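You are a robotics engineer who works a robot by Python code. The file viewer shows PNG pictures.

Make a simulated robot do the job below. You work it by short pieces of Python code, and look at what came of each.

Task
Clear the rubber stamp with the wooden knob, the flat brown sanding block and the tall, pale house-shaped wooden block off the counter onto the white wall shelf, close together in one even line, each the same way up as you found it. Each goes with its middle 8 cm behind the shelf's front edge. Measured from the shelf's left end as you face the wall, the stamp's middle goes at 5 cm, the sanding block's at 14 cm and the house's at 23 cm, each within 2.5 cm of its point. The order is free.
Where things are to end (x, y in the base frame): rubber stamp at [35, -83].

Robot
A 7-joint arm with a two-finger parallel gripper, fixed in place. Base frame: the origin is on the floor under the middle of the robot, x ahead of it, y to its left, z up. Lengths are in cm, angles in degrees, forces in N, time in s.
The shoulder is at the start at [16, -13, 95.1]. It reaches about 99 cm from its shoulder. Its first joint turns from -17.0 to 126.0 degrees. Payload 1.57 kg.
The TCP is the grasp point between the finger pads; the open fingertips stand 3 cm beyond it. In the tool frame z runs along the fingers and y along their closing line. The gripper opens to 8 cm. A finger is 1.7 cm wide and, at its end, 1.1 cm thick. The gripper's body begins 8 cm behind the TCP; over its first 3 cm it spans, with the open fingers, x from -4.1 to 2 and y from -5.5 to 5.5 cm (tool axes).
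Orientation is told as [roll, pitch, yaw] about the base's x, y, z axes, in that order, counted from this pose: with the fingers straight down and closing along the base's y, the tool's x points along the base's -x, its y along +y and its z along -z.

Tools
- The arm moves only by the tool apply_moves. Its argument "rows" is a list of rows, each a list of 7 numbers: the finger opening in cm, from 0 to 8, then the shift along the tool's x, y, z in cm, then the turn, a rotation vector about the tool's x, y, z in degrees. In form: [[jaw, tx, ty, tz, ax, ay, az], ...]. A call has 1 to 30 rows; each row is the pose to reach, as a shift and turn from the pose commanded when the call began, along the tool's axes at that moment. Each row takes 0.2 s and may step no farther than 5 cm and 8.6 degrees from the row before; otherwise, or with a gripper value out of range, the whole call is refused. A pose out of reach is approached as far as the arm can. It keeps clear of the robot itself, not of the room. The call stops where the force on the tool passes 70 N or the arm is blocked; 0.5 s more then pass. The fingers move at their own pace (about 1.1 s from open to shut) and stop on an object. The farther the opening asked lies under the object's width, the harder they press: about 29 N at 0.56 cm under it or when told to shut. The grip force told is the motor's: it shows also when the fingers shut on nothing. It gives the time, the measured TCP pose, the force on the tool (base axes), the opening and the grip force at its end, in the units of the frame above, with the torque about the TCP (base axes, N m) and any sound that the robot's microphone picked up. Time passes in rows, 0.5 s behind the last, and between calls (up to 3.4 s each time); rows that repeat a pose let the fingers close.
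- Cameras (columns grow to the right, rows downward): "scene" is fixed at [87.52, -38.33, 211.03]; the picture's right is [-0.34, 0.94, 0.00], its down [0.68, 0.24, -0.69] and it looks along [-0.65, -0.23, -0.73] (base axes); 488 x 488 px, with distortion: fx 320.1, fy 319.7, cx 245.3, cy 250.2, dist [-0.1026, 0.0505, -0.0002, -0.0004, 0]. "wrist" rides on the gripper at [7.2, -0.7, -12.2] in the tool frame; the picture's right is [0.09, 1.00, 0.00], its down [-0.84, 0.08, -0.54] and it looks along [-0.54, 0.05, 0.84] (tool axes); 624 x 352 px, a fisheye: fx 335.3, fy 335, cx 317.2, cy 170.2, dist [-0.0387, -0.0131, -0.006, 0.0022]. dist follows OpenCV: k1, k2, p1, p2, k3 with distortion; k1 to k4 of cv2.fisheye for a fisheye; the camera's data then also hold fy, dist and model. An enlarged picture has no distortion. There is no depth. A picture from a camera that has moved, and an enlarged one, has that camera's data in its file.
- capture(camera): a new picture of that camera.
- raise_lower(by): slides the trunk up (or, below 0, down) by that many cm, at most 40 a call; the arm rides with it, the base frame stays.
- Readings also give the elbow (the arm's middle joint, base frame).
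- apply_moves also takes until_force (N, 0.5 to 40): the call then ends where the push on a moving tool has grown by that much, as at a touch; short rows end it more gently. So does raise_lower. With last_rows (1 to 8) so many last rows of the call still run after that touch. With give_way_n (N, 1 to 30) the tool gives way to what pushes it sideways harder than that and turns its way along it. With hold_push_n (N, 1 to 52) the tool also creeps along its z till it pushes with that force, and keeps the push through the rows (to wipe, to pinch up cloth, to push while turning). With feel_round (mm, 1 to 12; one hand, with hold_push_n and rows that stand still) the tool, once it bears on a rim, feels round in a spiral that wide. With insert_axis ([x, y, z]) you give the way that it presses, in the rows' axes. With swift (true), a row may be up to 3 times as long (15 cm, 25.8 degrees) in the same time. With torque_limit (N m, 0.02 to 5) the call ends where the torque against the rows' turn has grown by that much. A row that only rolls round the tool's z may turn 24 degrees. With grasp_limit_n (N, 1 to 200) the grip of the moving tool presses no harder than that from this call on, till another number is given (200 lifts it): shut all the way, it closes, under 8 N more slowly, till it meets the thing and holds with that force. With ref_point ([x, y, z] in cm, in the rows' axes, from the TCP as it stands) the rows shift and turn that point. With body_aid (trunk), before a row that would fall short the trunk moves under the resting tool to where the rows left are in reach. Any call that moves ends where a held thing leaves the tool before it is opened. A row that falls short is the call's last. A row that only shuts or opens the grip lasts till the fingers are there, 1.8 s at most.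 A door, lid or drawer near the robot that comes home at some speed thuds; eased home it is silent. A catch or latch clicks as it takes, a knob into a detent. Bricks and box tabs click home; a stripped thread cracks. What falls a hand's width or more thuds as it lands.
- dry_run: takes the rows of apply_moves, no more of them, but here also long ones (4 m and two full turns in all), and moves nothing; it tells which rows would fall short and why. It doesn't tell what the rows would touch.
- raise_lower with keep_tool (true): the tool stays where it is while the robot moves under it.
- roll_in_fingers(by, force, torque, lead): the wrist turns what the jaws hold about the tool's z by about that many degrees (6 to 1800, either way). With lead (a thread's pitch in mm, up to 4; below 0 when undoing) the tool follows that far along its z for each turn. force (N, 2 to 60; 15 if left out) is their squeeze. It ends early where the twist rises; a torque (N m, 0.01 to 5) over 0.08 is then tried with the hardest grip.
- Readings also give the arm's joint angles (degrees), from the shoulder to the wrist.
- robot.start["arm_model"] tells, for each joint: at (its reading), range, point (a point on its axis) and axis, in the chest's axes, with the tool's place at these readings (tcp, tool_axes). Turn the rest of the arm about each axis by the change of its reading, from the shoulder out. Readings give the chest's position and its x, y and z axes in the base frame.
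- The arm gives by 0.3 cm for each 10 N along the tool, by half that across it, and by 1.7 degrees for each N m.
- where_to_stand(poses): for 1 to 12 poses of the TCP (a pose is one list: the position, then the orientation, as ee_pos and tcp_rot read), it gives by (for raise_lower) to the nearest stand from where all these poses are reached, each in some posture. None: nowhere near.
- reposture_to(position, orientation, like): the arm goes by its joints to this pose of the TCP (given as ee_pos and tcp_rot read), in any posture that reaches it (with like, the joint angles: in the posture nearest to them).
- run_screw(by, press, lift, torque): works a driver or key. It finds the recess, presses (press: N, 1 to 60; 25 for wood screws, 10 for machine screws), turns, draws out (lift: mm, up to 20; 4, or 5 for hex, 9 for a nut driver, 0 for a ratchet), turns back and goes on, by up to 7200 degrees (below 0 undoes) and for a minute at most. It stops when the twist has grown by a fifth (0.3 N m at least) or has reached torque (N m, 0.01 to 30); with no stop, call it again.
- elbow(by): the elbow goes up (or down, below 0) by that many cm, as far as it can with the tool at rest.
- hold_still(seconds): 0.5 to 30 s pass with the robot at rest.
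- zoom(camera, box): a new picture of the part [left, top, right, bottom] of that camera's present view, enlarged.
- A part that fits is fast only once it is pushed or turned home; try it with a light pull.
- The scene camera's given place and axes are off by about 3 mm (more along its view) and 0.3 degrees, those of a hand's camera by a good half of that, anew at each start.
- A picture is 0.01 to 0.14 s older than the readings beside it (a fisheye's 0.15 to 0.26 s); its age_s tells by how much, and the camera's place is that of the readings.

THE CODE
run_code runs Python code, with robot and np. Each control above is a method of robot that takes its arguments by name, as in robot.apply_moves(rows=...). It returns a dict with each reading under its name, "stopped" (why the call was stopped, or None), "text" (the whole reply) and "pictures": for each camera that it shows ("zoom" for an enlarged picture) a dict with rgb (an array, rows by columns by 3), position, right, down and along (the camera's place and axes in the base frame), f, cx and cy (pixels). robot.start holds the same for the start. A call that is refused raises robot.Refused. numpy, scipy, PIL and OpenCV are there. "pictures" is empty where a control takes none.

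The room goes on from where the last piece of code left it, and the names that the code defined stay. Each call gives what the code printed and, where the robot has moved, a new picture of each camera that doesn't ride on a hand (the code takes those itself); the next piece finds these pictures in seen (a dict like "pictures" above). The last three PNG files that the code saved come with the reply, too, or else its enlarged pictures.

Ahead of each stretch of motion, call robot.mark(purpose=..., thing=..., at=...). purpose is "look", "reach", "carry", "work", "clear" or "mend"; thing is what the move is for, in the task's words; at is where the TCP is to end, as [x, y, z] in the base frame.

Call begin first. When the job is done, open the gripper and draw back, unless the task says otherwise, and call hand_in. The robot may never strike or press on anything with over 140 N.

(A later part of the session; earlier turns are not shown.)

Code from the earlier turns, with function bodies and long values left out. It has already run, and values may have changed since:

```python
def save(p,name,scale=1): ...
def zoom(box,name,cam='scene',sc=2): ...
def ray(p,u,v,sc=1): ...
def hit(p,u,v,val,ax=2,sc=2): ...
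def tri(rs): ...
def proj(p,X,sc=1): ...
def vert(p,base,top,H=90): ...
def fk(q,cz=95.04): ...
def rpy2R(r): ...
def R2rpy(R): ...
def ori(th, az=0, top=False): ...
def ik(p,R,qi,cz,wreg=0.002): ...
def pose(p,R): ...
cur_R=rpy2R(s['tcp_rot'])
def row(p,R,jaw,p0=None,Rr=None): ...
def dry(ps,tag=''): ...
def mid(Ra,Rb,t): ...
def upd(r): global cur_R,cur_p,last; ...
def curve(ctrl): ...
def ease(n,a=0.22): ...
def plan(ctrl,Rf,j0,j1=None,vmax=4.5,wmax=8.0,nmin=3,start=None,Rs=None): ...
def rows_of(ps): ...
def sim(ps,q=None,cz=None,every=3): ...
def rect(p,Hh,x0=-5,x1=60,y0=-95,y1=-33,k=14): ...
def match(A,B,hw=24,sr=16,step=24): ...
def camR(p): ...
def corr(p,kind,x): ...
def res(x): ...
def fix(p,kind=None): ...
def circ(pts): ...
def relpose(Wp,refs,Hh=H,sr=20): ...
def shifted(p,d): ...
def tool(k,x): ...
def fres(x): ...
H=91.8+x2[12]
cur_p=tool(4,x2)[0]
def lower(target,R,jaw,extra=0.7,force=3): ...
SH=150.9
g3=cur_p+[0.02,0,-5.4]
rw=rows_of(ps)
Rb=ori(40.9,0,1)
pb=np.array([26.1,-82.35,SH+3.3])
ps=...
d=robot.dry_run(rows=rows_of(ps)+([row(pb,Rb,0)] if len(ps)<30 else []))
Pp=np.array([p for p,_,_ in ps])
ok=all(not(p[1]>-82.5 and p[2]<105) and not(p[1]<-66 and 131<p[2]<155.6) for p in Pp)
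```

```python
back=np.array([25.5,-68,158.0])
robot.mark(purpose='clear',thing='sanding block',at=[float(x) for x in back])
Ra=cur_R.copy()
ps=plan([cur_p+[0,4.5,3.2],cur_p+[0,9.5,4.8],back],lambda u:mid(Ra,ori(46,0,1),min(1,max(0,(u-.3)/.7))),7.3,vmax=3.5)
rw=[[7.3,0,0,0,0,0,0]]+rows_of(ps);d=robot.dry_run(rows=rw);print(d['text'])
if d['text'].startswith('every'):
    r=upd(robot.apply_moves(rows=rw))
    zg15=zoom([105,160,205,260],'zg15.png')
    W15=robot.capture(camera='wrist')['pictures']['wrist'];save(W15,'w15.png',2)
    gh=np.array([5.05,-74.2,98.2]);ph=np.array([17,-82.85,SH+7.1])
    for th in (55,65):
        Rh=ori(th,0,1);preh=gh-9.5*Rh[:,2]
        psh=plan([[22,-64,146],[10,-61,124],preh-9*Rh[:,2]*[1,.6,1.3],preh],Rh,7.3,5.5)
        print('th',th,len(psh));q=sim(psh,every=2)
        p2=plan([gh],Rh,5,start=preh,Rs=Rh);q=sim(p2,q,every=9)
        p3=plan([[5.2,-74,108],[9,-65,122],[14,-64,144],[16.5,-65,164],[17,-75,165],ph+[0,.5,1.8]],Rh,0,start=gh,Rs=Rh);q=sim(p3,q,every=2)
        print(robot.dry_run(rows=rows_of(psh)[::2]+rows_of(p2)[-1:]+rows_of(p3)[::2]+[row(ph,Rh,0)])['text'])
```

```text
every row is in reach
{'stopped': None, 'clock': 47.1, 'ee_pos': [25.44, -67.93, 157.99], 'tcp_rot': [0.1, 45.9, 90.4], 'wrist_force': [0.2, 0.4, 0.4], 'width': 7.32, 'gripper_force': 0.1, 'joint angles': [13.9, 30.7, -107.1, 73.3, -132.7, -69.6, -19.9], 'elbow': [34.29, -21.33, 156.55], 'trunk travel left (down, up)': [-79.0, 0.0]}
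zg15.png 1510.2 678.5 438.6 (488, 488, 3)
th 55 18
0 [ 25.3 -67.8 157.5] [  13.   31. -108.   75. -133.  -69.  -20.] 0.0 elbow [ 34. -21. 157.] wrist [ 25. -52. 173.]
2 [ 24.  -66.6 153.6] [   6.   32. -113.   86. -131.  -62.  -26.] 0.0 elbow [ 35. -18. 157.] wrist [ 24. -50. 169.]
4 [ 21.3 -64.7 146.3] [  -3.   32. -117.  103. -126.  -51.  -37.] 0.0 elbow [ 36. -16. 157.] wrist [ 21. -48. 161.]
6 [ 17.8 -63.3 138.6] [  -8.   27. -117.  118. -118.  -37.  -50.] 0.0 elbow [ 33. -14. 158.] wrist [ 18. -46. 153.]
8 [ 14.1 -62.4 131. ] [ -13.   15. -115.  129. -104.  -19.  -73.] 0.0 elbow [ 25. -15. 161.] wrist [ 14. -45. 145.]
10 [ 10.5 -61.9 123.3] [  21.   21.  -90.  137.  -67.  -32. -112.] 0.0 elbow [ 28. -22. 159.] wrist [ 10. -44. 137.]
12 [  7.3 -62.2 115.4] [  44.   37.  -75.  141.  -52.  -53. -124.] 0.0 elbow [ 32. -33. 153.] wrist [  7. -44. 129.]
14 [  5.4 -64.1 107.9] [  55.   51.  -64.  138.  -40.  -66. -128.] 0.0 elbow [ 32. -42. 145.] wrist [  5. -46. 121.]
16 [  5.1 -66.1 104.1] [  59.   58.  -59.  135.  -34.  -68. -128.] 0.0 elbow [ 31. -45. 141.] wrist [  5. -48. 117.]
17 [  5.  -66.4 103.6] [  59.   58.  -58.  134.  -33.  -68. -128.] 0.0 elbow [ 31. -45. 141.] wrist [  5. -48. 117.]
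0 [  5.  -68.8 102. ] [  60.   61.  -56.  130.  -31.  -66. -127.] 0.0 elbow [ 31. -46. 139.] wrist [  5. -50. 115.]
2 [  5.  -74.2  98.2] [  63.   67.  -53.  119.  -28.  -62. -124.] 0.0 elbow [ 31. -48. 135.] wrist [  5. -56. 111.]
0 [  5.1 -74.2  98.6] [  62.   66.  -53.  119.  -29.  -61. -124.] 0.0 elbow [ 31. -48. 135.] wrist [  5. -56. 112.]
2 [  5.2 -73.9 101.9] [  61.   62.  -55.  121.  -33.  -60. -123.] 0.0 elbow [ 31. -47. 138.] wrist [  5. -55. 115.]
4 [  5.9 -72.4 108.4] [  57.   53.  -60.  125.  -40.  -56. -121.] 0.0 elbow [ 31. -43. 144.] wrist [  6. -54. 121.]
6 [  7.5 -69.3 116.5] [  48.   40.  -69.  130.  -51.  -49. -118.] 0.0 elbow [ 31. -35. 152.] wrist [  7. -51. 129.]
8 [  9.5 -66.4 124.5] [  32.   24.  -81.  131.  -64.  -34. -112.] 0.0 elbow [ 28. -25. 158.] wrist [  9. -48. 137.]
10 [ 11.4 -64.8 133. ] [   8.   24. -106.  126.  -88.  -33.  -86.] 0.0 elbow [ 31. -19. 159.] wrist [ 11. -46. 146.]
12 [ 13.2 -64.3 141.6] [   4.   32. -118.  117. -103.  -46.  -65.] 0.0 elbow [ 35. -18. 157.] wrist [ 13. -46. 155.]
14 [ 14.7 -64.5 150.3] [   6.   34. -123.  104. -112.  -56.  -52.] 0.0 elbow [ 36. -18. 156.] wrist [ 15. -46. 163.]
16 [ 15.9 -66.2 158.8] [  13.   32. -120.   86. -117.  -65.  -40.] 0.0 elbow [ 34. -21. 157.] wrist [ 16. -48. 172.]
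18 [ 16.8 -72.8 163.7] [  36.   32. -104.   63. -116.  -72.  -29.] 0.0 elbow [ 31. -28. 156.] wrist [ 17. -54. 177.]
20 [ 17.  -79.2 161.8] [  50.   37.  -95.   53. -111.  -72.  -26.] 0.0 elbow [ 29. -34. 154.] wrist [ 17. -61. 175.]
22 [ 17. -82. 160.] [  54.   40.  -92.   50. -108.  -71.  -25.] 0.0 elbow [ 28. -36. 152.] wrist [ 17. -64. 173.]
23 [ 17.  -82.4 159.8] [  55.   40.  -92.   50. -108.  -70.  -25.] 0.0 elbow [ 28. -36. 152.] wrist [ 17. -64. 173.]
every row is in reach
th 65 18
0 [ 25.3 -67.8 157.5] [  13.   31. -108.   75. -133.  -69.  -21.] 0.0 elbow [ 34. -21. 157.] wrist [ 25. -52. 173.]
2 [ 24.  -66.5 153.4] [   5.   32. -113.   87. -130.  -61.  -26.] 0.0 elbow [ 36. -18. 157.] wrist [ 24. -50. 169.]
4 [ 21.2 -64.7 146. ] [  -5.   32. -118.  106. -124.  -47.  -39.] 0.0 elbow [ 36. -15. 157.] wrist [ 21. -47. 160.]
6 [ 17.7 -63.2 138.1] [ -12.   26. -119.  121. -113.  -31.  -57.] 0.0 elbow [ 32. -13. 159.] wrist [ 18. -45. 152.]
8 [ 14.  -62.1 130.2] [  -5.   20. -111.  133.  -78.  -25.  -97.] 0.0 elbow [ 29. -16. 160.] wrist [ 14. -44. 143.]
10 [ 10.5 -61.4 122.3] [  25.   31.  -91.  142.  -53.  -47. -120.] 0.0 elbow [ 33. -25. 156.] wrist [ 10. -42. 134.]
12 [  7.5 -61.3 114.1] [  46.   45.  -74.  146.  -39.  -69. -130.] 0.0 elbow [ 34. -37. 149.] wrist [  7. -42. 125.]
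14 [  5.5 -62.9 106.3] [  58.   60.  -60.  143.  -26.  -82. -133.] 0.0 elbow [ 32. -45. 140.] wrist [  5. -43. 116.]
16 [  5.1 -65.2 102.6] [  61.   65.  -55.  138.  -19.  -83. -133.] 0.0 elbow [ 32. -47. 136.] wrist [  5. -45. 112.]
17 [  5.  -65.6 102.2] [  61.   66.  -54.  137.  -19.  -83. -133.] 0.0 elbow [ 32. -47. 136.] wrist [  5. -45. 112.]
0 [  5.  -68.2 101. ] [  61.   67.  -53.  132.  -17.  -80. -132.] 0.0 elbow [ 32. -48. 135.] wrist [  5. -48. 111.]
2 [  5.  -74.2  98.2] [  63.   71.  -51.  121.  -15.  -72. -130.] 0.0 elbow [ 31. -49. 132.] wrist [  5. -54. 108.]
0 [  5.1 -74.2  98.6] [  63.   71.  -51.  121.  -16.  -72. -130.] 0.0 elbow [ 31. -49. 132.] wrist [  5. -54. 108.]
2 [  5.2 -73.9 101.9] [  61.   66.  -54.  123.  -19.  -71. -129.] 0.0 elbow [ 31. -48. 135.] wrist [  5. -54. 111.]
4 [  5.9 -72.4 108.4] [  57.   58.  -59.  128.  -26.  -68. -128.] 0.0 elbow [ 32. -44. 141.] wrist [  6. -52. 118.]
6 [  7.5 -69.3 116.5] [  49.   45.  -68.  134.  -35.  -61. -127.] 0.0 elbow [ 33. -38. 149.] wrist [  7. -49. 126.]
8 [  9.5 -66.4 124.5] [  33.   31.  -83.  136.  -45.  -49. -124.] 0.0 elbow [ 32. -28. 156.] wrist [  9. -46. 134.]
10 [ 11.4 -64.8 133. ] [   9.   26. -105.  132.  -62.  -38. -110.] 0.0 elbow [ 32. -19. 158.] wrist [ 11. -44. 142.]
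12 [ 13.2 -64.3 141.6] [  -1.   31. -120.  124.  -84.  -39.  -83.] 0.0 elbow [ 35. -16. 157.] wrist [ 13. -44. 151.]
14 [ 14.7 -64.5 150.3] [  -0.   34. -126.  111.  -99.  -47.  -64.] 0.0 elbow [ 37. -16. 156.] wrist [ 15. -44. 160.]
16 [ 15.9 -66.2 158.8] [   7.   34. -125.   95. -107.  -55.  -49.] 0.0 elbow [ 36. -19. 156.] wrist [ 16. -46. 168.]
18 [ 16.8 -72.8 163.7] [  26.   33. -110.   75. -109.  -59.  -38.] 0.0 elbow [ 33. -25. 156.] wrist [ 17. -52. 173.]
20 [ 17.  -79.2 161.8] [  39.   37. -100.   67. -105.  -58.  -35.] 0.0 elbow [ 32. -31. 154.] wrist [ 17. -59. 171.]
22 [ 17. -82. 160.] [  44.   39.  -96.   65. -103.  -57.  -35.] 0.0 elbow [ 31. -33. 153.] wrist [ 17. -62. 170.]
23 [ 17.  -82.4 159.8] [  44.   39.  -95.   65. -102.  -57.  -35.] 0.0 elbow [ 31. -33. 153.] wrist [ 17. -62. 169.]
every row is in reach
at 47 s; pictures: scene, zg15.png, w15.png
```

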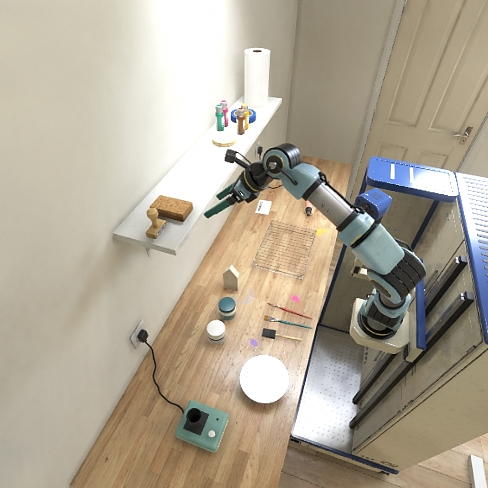

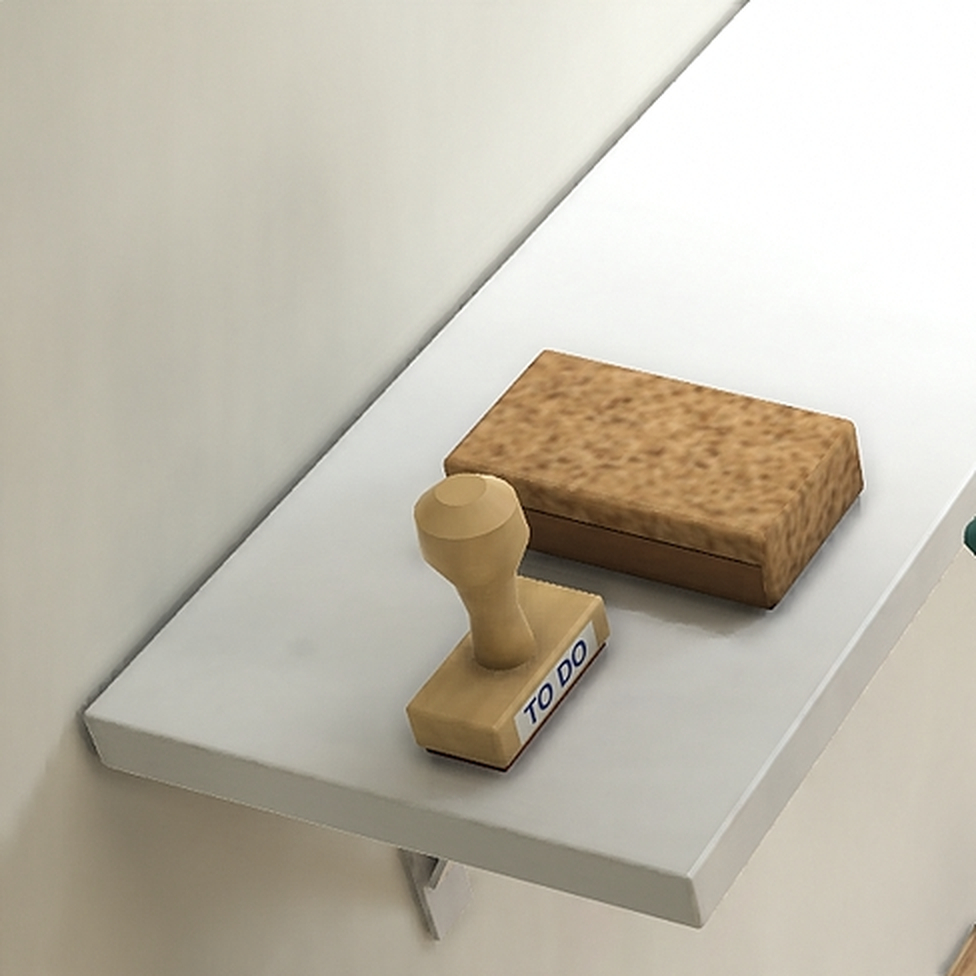

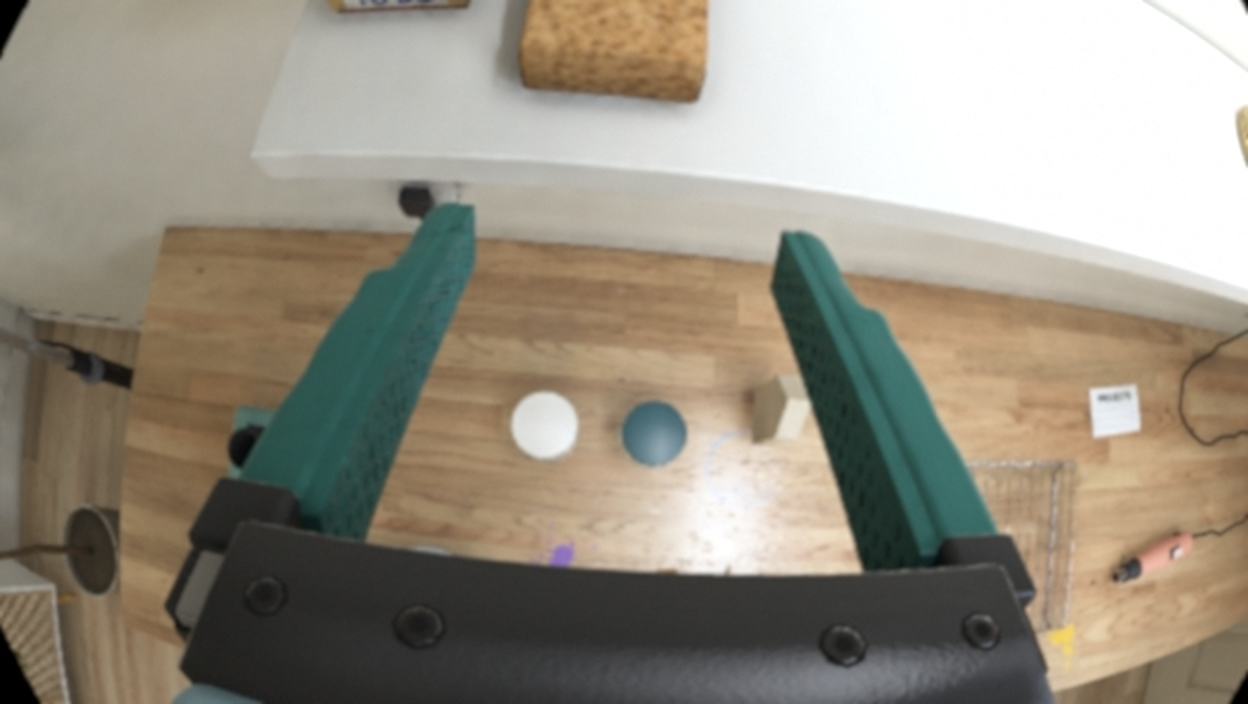

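```python
G15=fix(zg15);print(np.mean([hit(G15,*q,SH+2.85) for q in[(444,463),(543,349),(855,422),(764,541)]],0),hit(G15,771,609,SH),hit(G15,863,493,SH))
Rh=ori(57,0,1);preh=gh-9*Rh[:,2]
psh=plan([[22,-64.5,146],[11,-64,124],[5.1,-64,111],preh],Rh,7.3,5.5)
sim(psh,every=2)
d=robot.dry_run(rows=rows_of(psh)+[row(gh,Rh,5)]);print(d['text'])
if d['text'].startswith('every'):
    robot.mark(purpose='reach',thing='house-shaped wooden block',at=[float(x) for x in gh])
    r=upd(robot.apply_moves(rows=rows_of(psh)))
    W16=robot.capture(camera='wrist')['pictures']['wrist'];save(W16,'w16.png',2)
    w16a=zoom([220,0,420,180],'w16a.png',cam='wrist')
    zg16=zoom([205,240,285,320],'zg16.png')
    print(preh)
```

```text
[ 26.55 -83.02 153.75] [ 29.39 -77.93 150.9 ] [ 23.51 -77.74 150.9 ]
0 [ 25.3 -67.8 157.4] [  13.   31. -108.   75. -133.  -69.  -21.] 0.0 elbow [ 34. -21. 157.] wrist [ 25. -52. 173.]
2 [ 23.9 -66.7 153. ] [   5.   32. -113.   87. -131.  -61.  -27.] 0.0 elbow [ 35. -18. 157.] wrist [ 24. -50. 168.]
4 [ 20.9 -65.3 145. ] [  -2.   31. -115.  105. -125.  -48.  -38.] 0.0 elbow [ 35. -16. 157.] wrist [ 21. -48. 160.]
6 [ 17.3 -64.5 136.8] [  -6.   24. -113.  119. -116.  -31.  -54.] 0.0 elbow [ 31. -15. 159.] wrist [ 17. -47. 151.]
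8 [ 13.5 -64.2 128.7] [  4.  13. -98. 130. -86. -18. -92.] 0.0 elbow [ 24. -17. 161.] wrist [ 13. -46. 143.]
10 [  9.6 -64.1 120.6] [  33.   31.  -82.  136.  -59.  -43. -115.] 0.0 elbow [ 32. -28. 156.] wrist [ 10. -46. 134.]
12 [  6.4 -64.6 112.3] [  50.   46.  -70.  138.  -44.  -61. -125.] 0.0 elbow [ 33. -38. 149.] wrist [  6. -46. 125.]
14 [  5.1 -65.9 105.4] [  57.   57.  -61.  136.  -33.  -70. -128.] 0.0 elbow [ 32. -44. 142.] wrist [  5. -47. 118.]
16 [  5.  -66.7 103.1] [  59.   61.  -58.  134.  -30.  -71. -129.] 0.0 elbow [ 32. -46. 139.] wrist [  5. -48. 115.]
every row is in reach
{'stopped': None, 'clock': 51.0, 'ee_pos': [4.94, -66.69, 103.01], 'tcp_rot': [0.0, 56.8, 90.2], 'wrist_force': [0.8, 0.2, -0.2], 'width': 5.59, 'gripper_force': 0.0, 'joint angles': [60.4, 59.5, -56.4, 134.2, -30.1, -70.3, -130.5], 'elbow': [30.83, -46.03, 140.26], 'trunk travel left (down, up)': [-79.0, 0.0]}
w16a.png 904.0 302.3 564.7 (624, 624, 3)
zg16.png 1937.6 245.7 62.1 (488, 488, 3)
[  5.05 -66.65 103.1 ]
at 51 s; pictures: scene, w16.png, w16a.png, zg16.png
```

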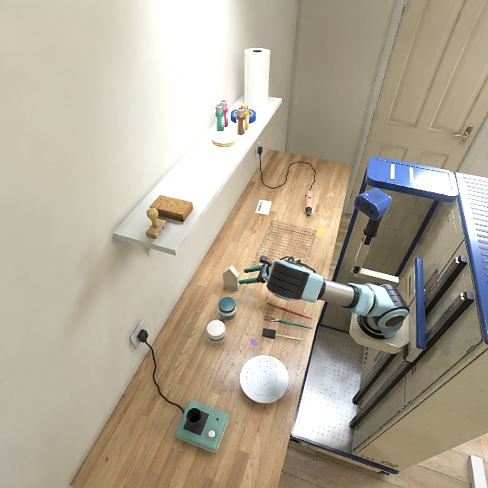

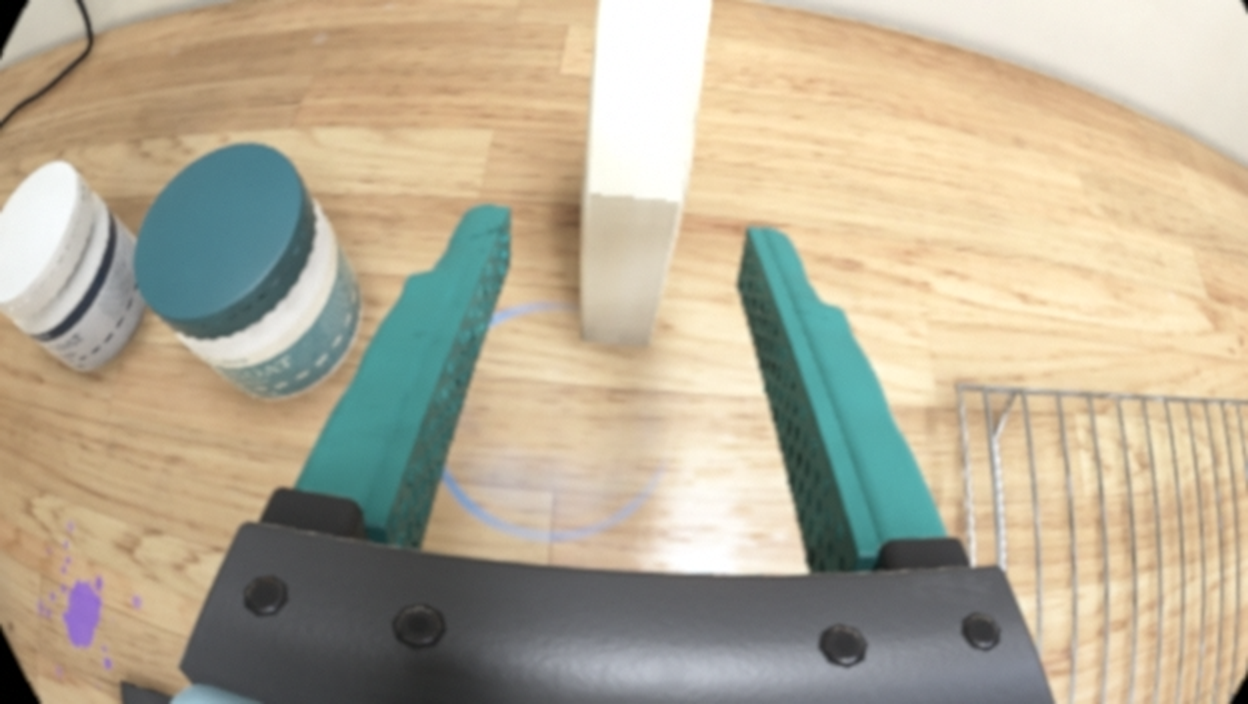

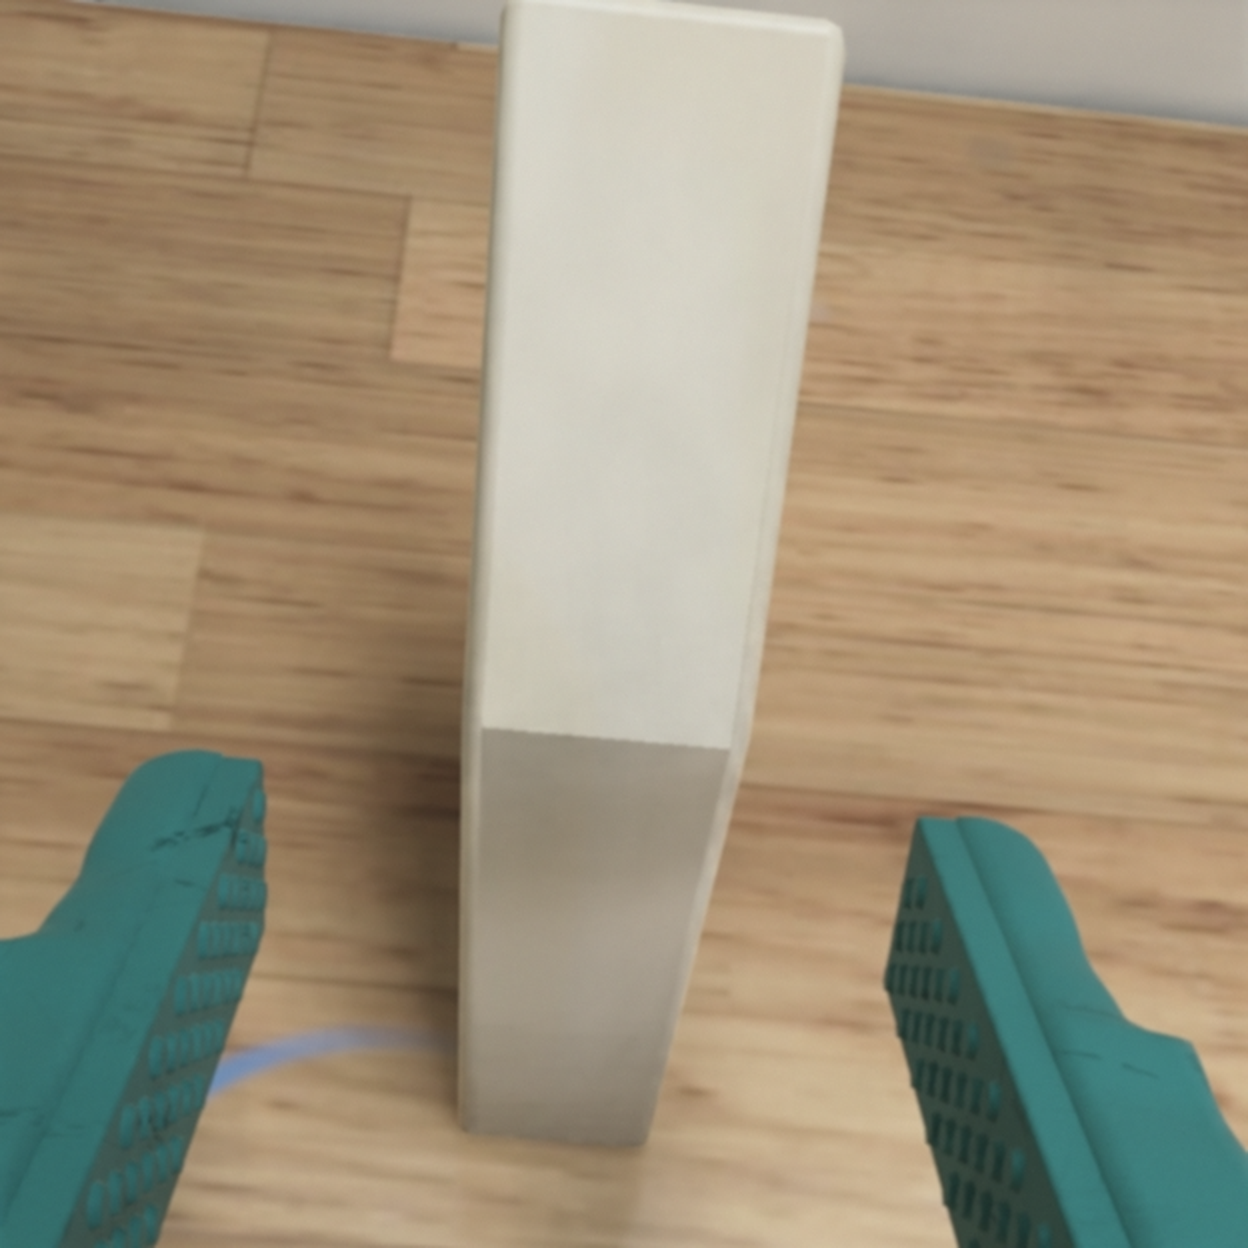

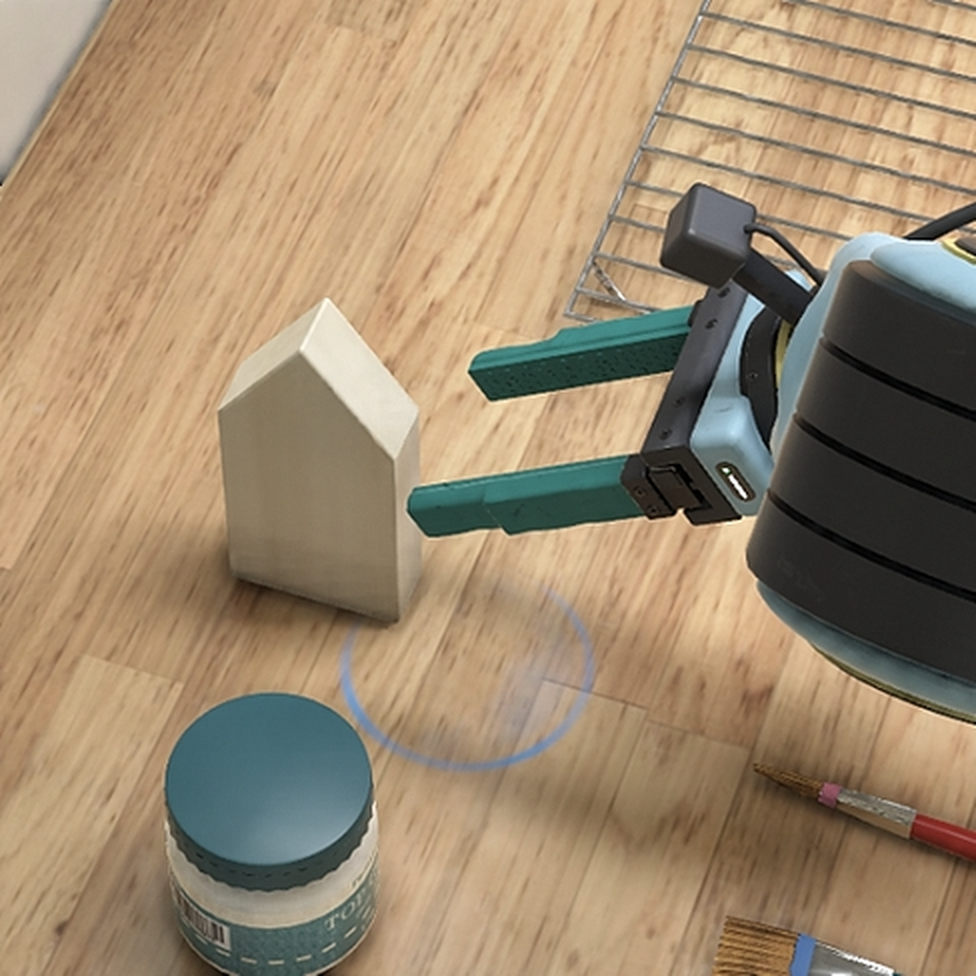

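```python
A=fix(w16a)
e=[hit(A,463,725,101.1),hit(A,748,748,101.1)];b=[hit(A,458,1133,H),hit(A,651,1146,H)];a=[hit(A,500,8,106),hit(A,845,32,106)]
print(e,b,a)
xm=np.mean([p[0] for p in e+b+a]);print(xm)
gh=np.array([xm,-74.2,98.2])
ps=plan([gh],Rh,5.5,4.2,vmax=2.5);rw=rows_of(ps);d=robot.dry_run(rows=rw);print(d['text'])
if abs(xm-5.05)<0.6 and d['text'].startswith('every'):
    r=upd(robot.apply_moves(rows=rw+[[0.0]+rw[-1][1:]]))
    W17=robot.capture(camera='wrist')['pictures']['wrist'];save(W17,'w17.png',2)
    zg17=zoom([205,240,285,320],'zg17.png')
    ghp,ghR=cur_p.copy(),cur_R.copy()
```

```text
[array([  6.28, -70.78, 101.1 ]), array([  3.56, -70.82, 101.1 ])] [array([  6.29, -70.89,  91.21]), array([  3.48, -70.93,  91.21])] [array([  6.3 , -73.88, 106.  ]), array([  3.61, -74.05, 106.  ])]
4.921159749313025
every row is in reach
{'stopped': None, 'clock': 53.1, 'ee_pos': [4.89, -74.19, 98.23], 'tcp_rot': [-0.2, 56.8, 89.6], 'wrist_force': [-0.5, -0.4, 0.3], 'width': 2.76, 'gripper_force': 29.0, 'joint angles': [63.2, 67.3, -51.9, 119.7, -25.8, -63.5, -126.0], 'elbow': [30.51, -48.43, 134.85], 'trunk travel left (down, up)': [-79.0, 0.0]}
zg17.png 1937.6 245.7 62.1 (488, 488, 3)
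at 53 s; pictures: scene, w17.png, zg17.png
```

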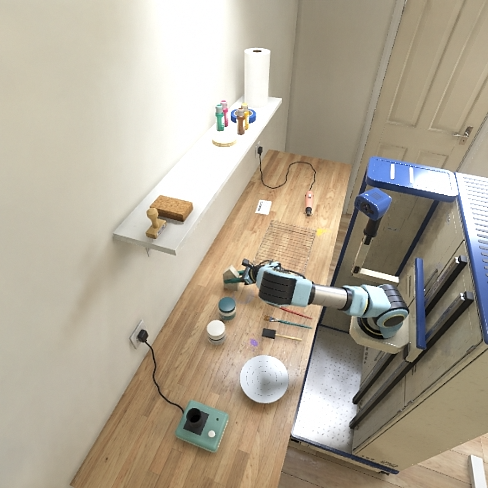

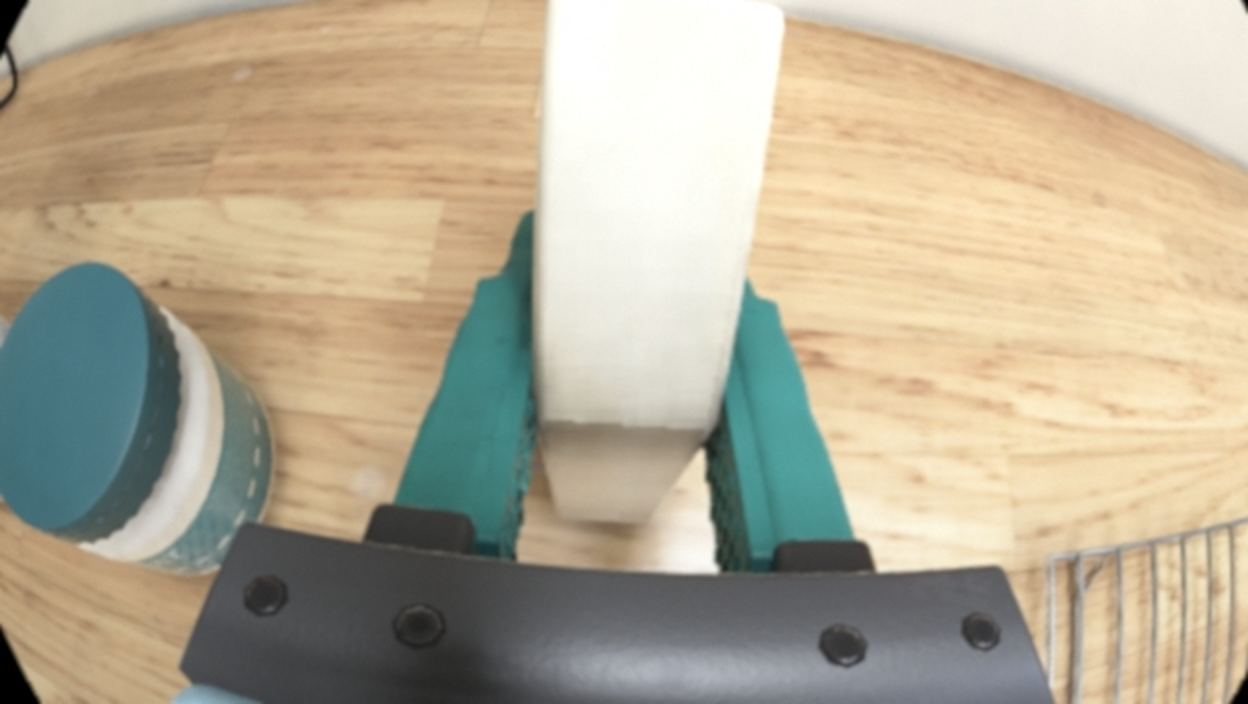

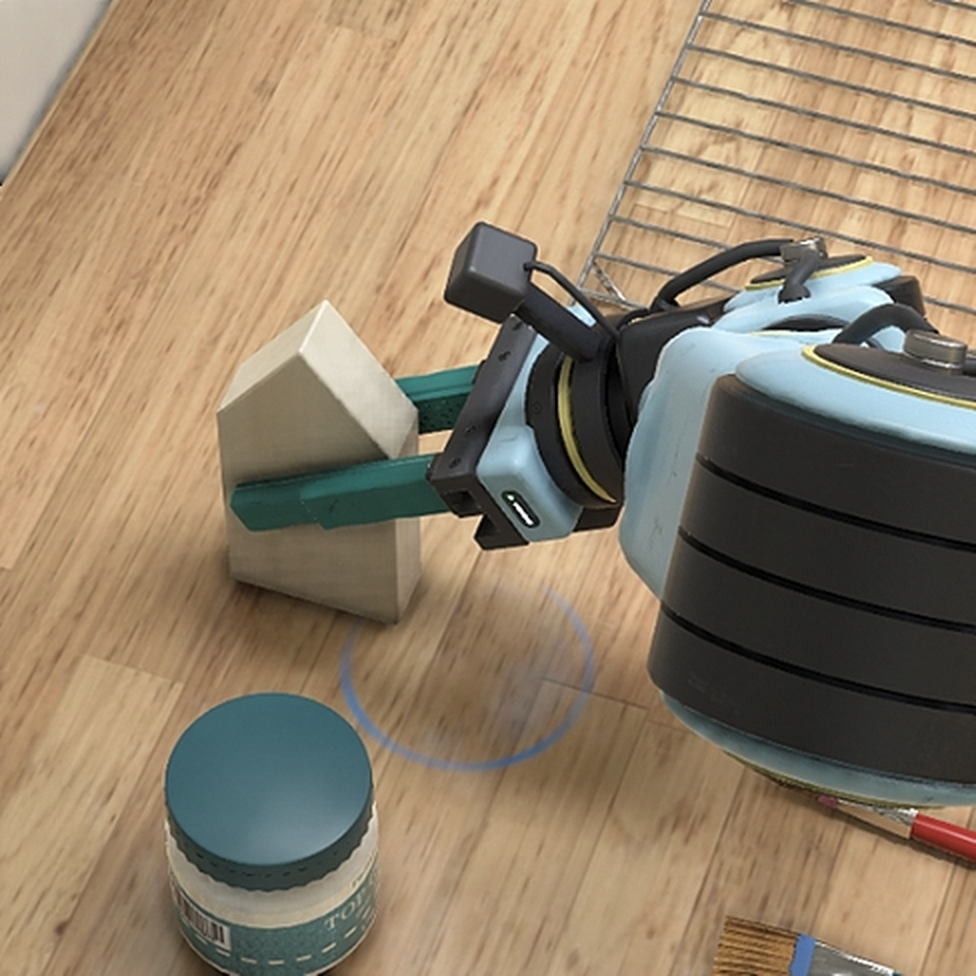

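```python
ph=np.array([17.1,-82.85,SH+7.05])
ps=plan([[5,-74,108],[9,-65,122],[14,-64,144],[16.5,-64.5,164.5],[17,-75,165],ph+[0,.4,1.8]],Rh,0,vmax=4.3)
print(len(ps));sim(ps,every=2);d=robot.dry_run(rows=rows_of(ps)+[row(ph,Rh,0)]);print(d['text'])
ok=all(not(p[1]<-68 and 133<p[2]<159.5) for p,_,_ in ps);print(ok,[p.round(1) for p,_,_ in ps[-10:]])
if ok and d['text'].startswith('every'):
    robot.mark(purpose='carry',thing='house-shaped wooden block',at=[float(x) for x in ph])
    r=upd(robot.apply_moves(rows=rows_of(ps)))
    W18=robot.capture(camera='wrist')['pictures']['wrist'];save(W18,'w18.png',2)
    zg18=zoom([105,135,230,260],'zg18.png')
```

```text
25
0 [  4.9 -74.2  98.6] [  63.   67.  -52.  120.  -26.  -63. -126.] 0.0 elbow [ 30. -48. 135.] wrist [  5. -55. 111.]
2 [  5.  -73.9 101.7] [  62.   63.  -54.  121.  -30.  -62. -125.] 0.0 elbow [ 31. -47. 138.] wrist [  5. -55. 114.]
4 [  5.6 -72.6 107.7] [  58.   54.  -59.  125.  -36.  -58. -123.] 0.0 elbow [ 31. -44. 143.] wrist [  6. -54. 120.]
6 [  7.2 -69.7 115.6] [  50.   42.  -67.  130.  -46.  -51. -121.] 0.0 elbow [ 31. -37. 151.] wrist [  7. -51. 128.]
8 [  9.1 -66.7 123.3] [  36.   27.  -78.  132.  -57.  -39. -118.] 0.0 elbow [ 29. -27. 157.] wrist [  9. -48. 136.]
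10 [ 11.1 -65.  131.4] [   9.   20. -102.  129.  -78.  -29.  -98.] 0.0 elbow [ 28. -19. 160.] wrist [ 11. -46. 144.]
12 [ 12.8 -64.3 139.7] [   2.   29. -117.  121.  -98.  -40.  -72.] 0.0 elbow [ 34. -17. 157.] wrist [ 13. -45. 152.]
14 [ 14.3 -64.3 148.1] [   3.   33. -124.  109. -108.  -51.  -57.] 0.0 elbow [ 36. -17. 156.] wrist [ 14. -45. 160.]
16 [ 15.5 -65.  156.4] [   8.   33. -124.   94. -115.  -60.  -45.] 0.0 elbow [ 35. -19. 157.] wrist [ 16. -46. 169.]
18 [ 16.6 -69.6 163.2] [  24.   31. -112.   73. -118.  -67.  -33.] 0.0 elbow [ 32. -24. 157.] wrist [ 17. -51. 175.]
20 [ 17.  -77.1 162.8] [  43.   35.  -98.   59. -112.  -69.  -28.] 0.0 elbow [ 30. -31. 155.] wrist [ 17. -58. 175.]
22 [ 17.1 -81.2 160.6] [  50.   39.  -93.   54. -109.  -68.  -27.] 0.0 elbow [ 29. -35. 153.] wrist [ 17. -62. 173.]
24 [ 17.1 -82.4 159.8] [  52.   40.  -92.   53. -108.  -67.  -26.] 0.0 elbow [ 29. -36. 153.] wrist [ 17. -64. 172.]
every row is in reach
True [array([ 14.9, -64.4, 152.3]), array([ 15.5, -65. , 156.4]), array([ 16.1, -66.5, 160.4]), array([ 16.6, -69.6, 163.2]), array([ 16.9, -73.7, 163.7]), array([ 17. , -77.1, 162.8]), array([ 17. , -79.5, 161.6]), array([ 17.1, -81.2, 160.6]), array([ 17.1, -82.1, 160. ]), array([ 17.1, -82.4, 159.8])]
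{'stopped': None, 'clock': 59.1, 'ee_pos': [16.97, -82.04, 159.68], 'tcp_rot': [-0.2, 57.1, 89.6], 'wrist_force': [-0.5, 0.1, -0.3], 'width': 2.76, 'gripper_force': 28.6, 'joint angles': [51.1, 36.2, -85.9, 54.6, -115.4, -63.3, -25.6], 'elbow': [28.32, -34.22, 153.99], 'trunk travel left (down, up)': [-79.0, 0.0]}
zg18.png 1209.8 545.9 449.4 (488, 488, 3)
at 59 s; pictures: scene, w18.png, zg18.png
```

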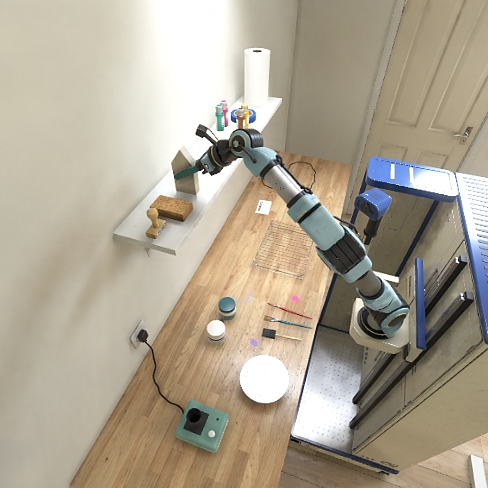

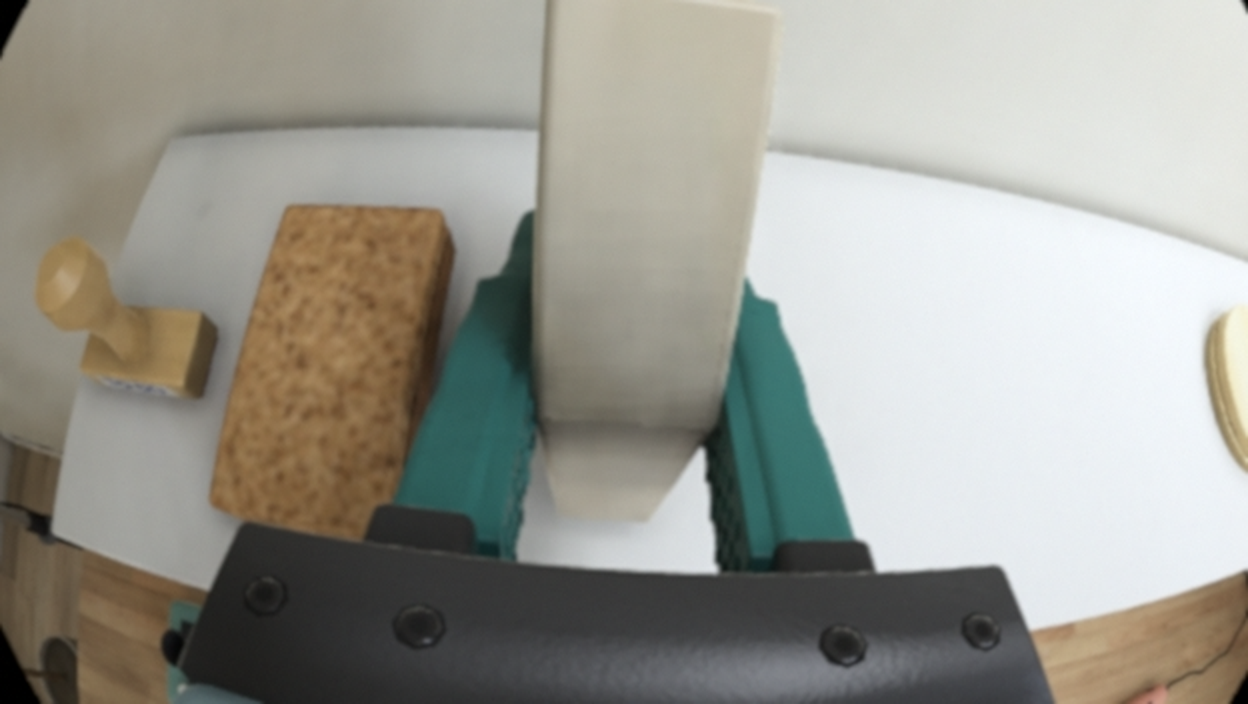

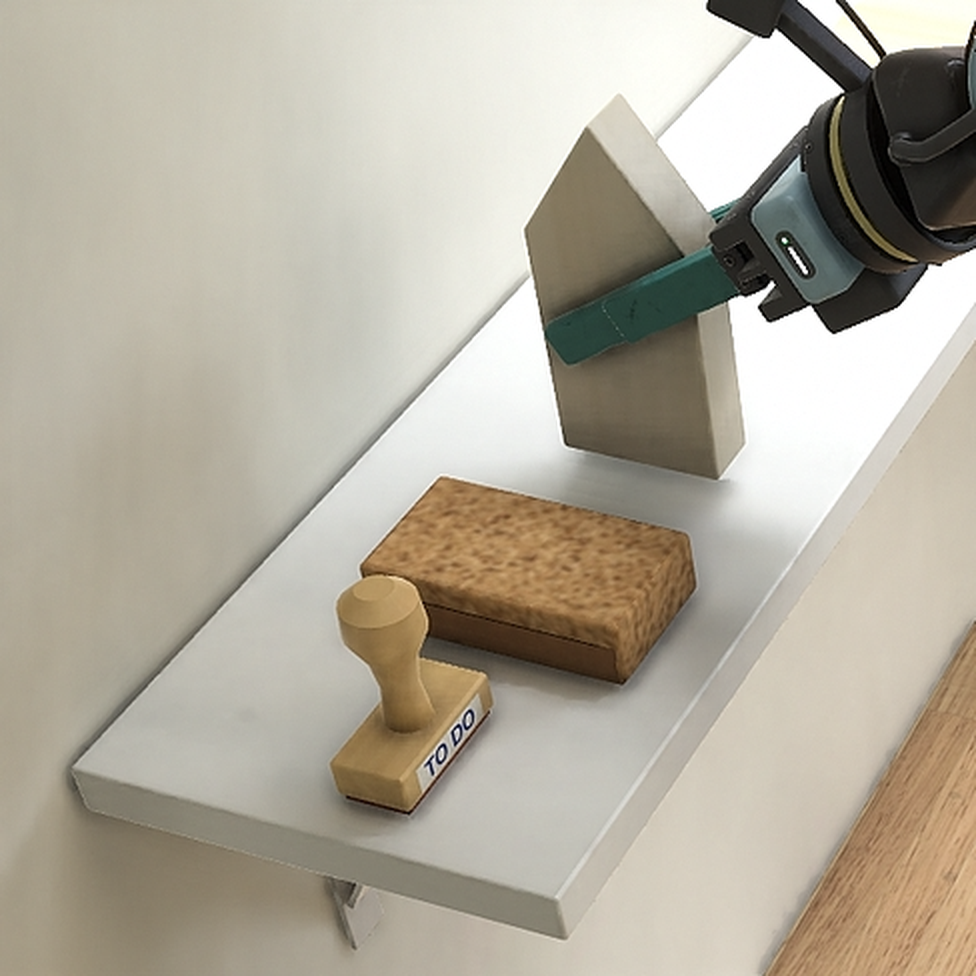

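```python
r=lower(ph+[0,0.1,0],ori(56.9,0,1),0)
W19=robot.capture(camera='wrist')['pictures']['wrist'];save(W19,'w19.png',2)
zg19=zoom([105,135,230,260],'zg19.png')
```

```text
{'stopped': "stopped in row 7: the force on the tool changed by as much as was asked; the commanded pose now lies on the row's line, as far along as the tool got", 'clock': 61.1, 'ee_pos': [17.04, -82.9, 158.19], 'tcp_rot': [-0.2, 57.1, 89.6], 'wrist_force': [0.2, -0.6, -0.7], 'width': 2.76, 'gripper_force': 29.8, 'joint angles': [50.4, 36.9, -85.5, 56.7, -114.8, -61.5, -26.8], 'elbow': [28.56, -34.27, 153.7], 'trunk travel left (down, up)': [-79.0, 0.0]}
zg19.png 1209.8 545.9 449.4 (488, 488, 3)
at 61 s; pictures: scene, w19.png, zg19.png
```

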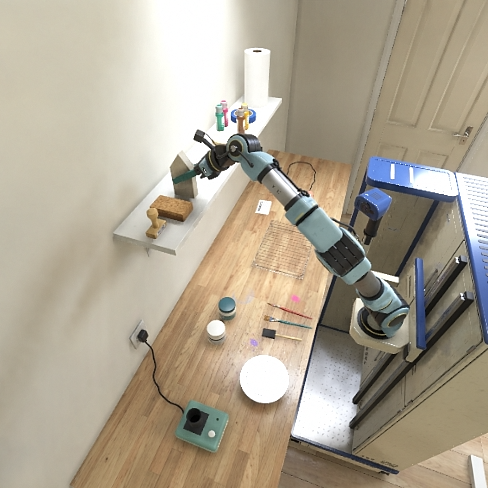

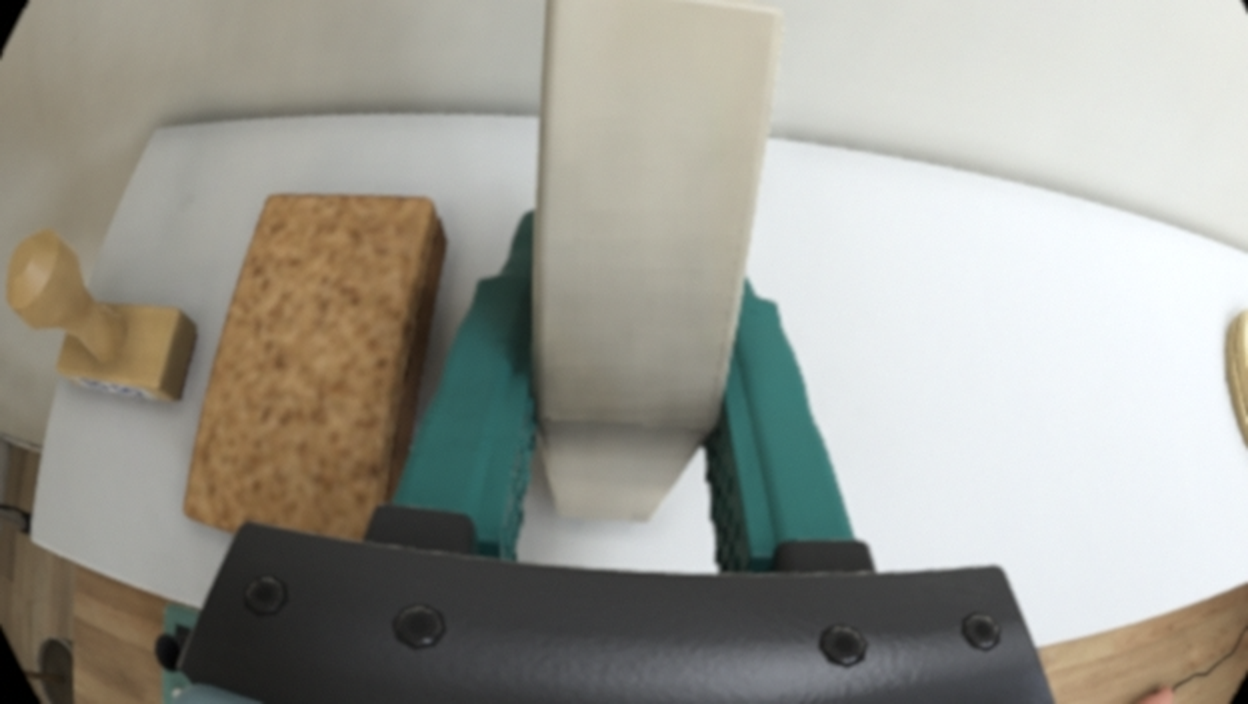

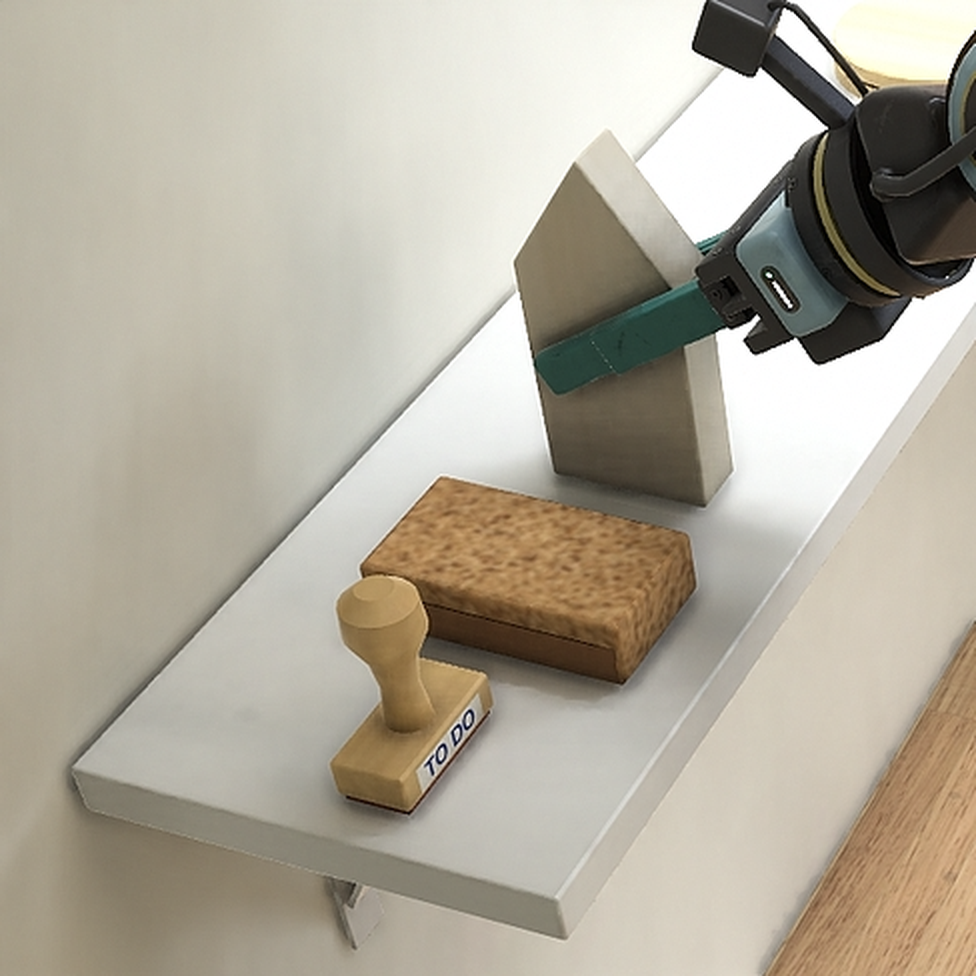

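```python
back=cur_p+[0,18,5]
ps=plan([cur_p+[0,7,3.5],back],cur_R,6,8,vmax=3.5)
rw=[[6.0,0,0,0,0,0,0]]+rows_of(ps);d=robot.dry_run(rows=rw);print(d['text'])
if d['text'].startswith('every'):
    robot.mark(purpose='clear',thing='house-shaped wooden block',at=[float(x) for x in back])
    r=upd(robot.apply_moves(rows=rw));print([l for l in r['text'].split('\n') if 'heard' in l])
    zg20=zoom([105,135,230,260],'zg20.png')
    z21=zoom([170,250,300,380],'z21.png')
    z22=zoom([170,30,300,180],'z22.png')
```

```text
every row is in reach
{'stopped': None, 'clock': 63.8, 'ee_pos': [17.03, -64.81, 163.36], 'tcp_rot': [0.1, 57.5, 90.4], 'wrist_force': [-0.3, 0.8, 0.1], 'width': 8.0, 'gripper_force': 0.1, 'joint angles': [6.6, 27.5, -122.6, 80.5, -124.8, -63.6, -33.4], 'elbow': [32.39, -18.3, 158.39], 'trunk travel left (down, up)': [-79.0, 0.0]}
[]
zg20.png 1209.8 545.9 449.4 (488, 488, 3)
z21.png 1175.0 282.6 0.5 (488, 488, 3)
z22.png 979.4 276.6 704.0 (488, 488, 3)
at 64 s; pictures: scene, zg20.png, z21.png, z22.png
```

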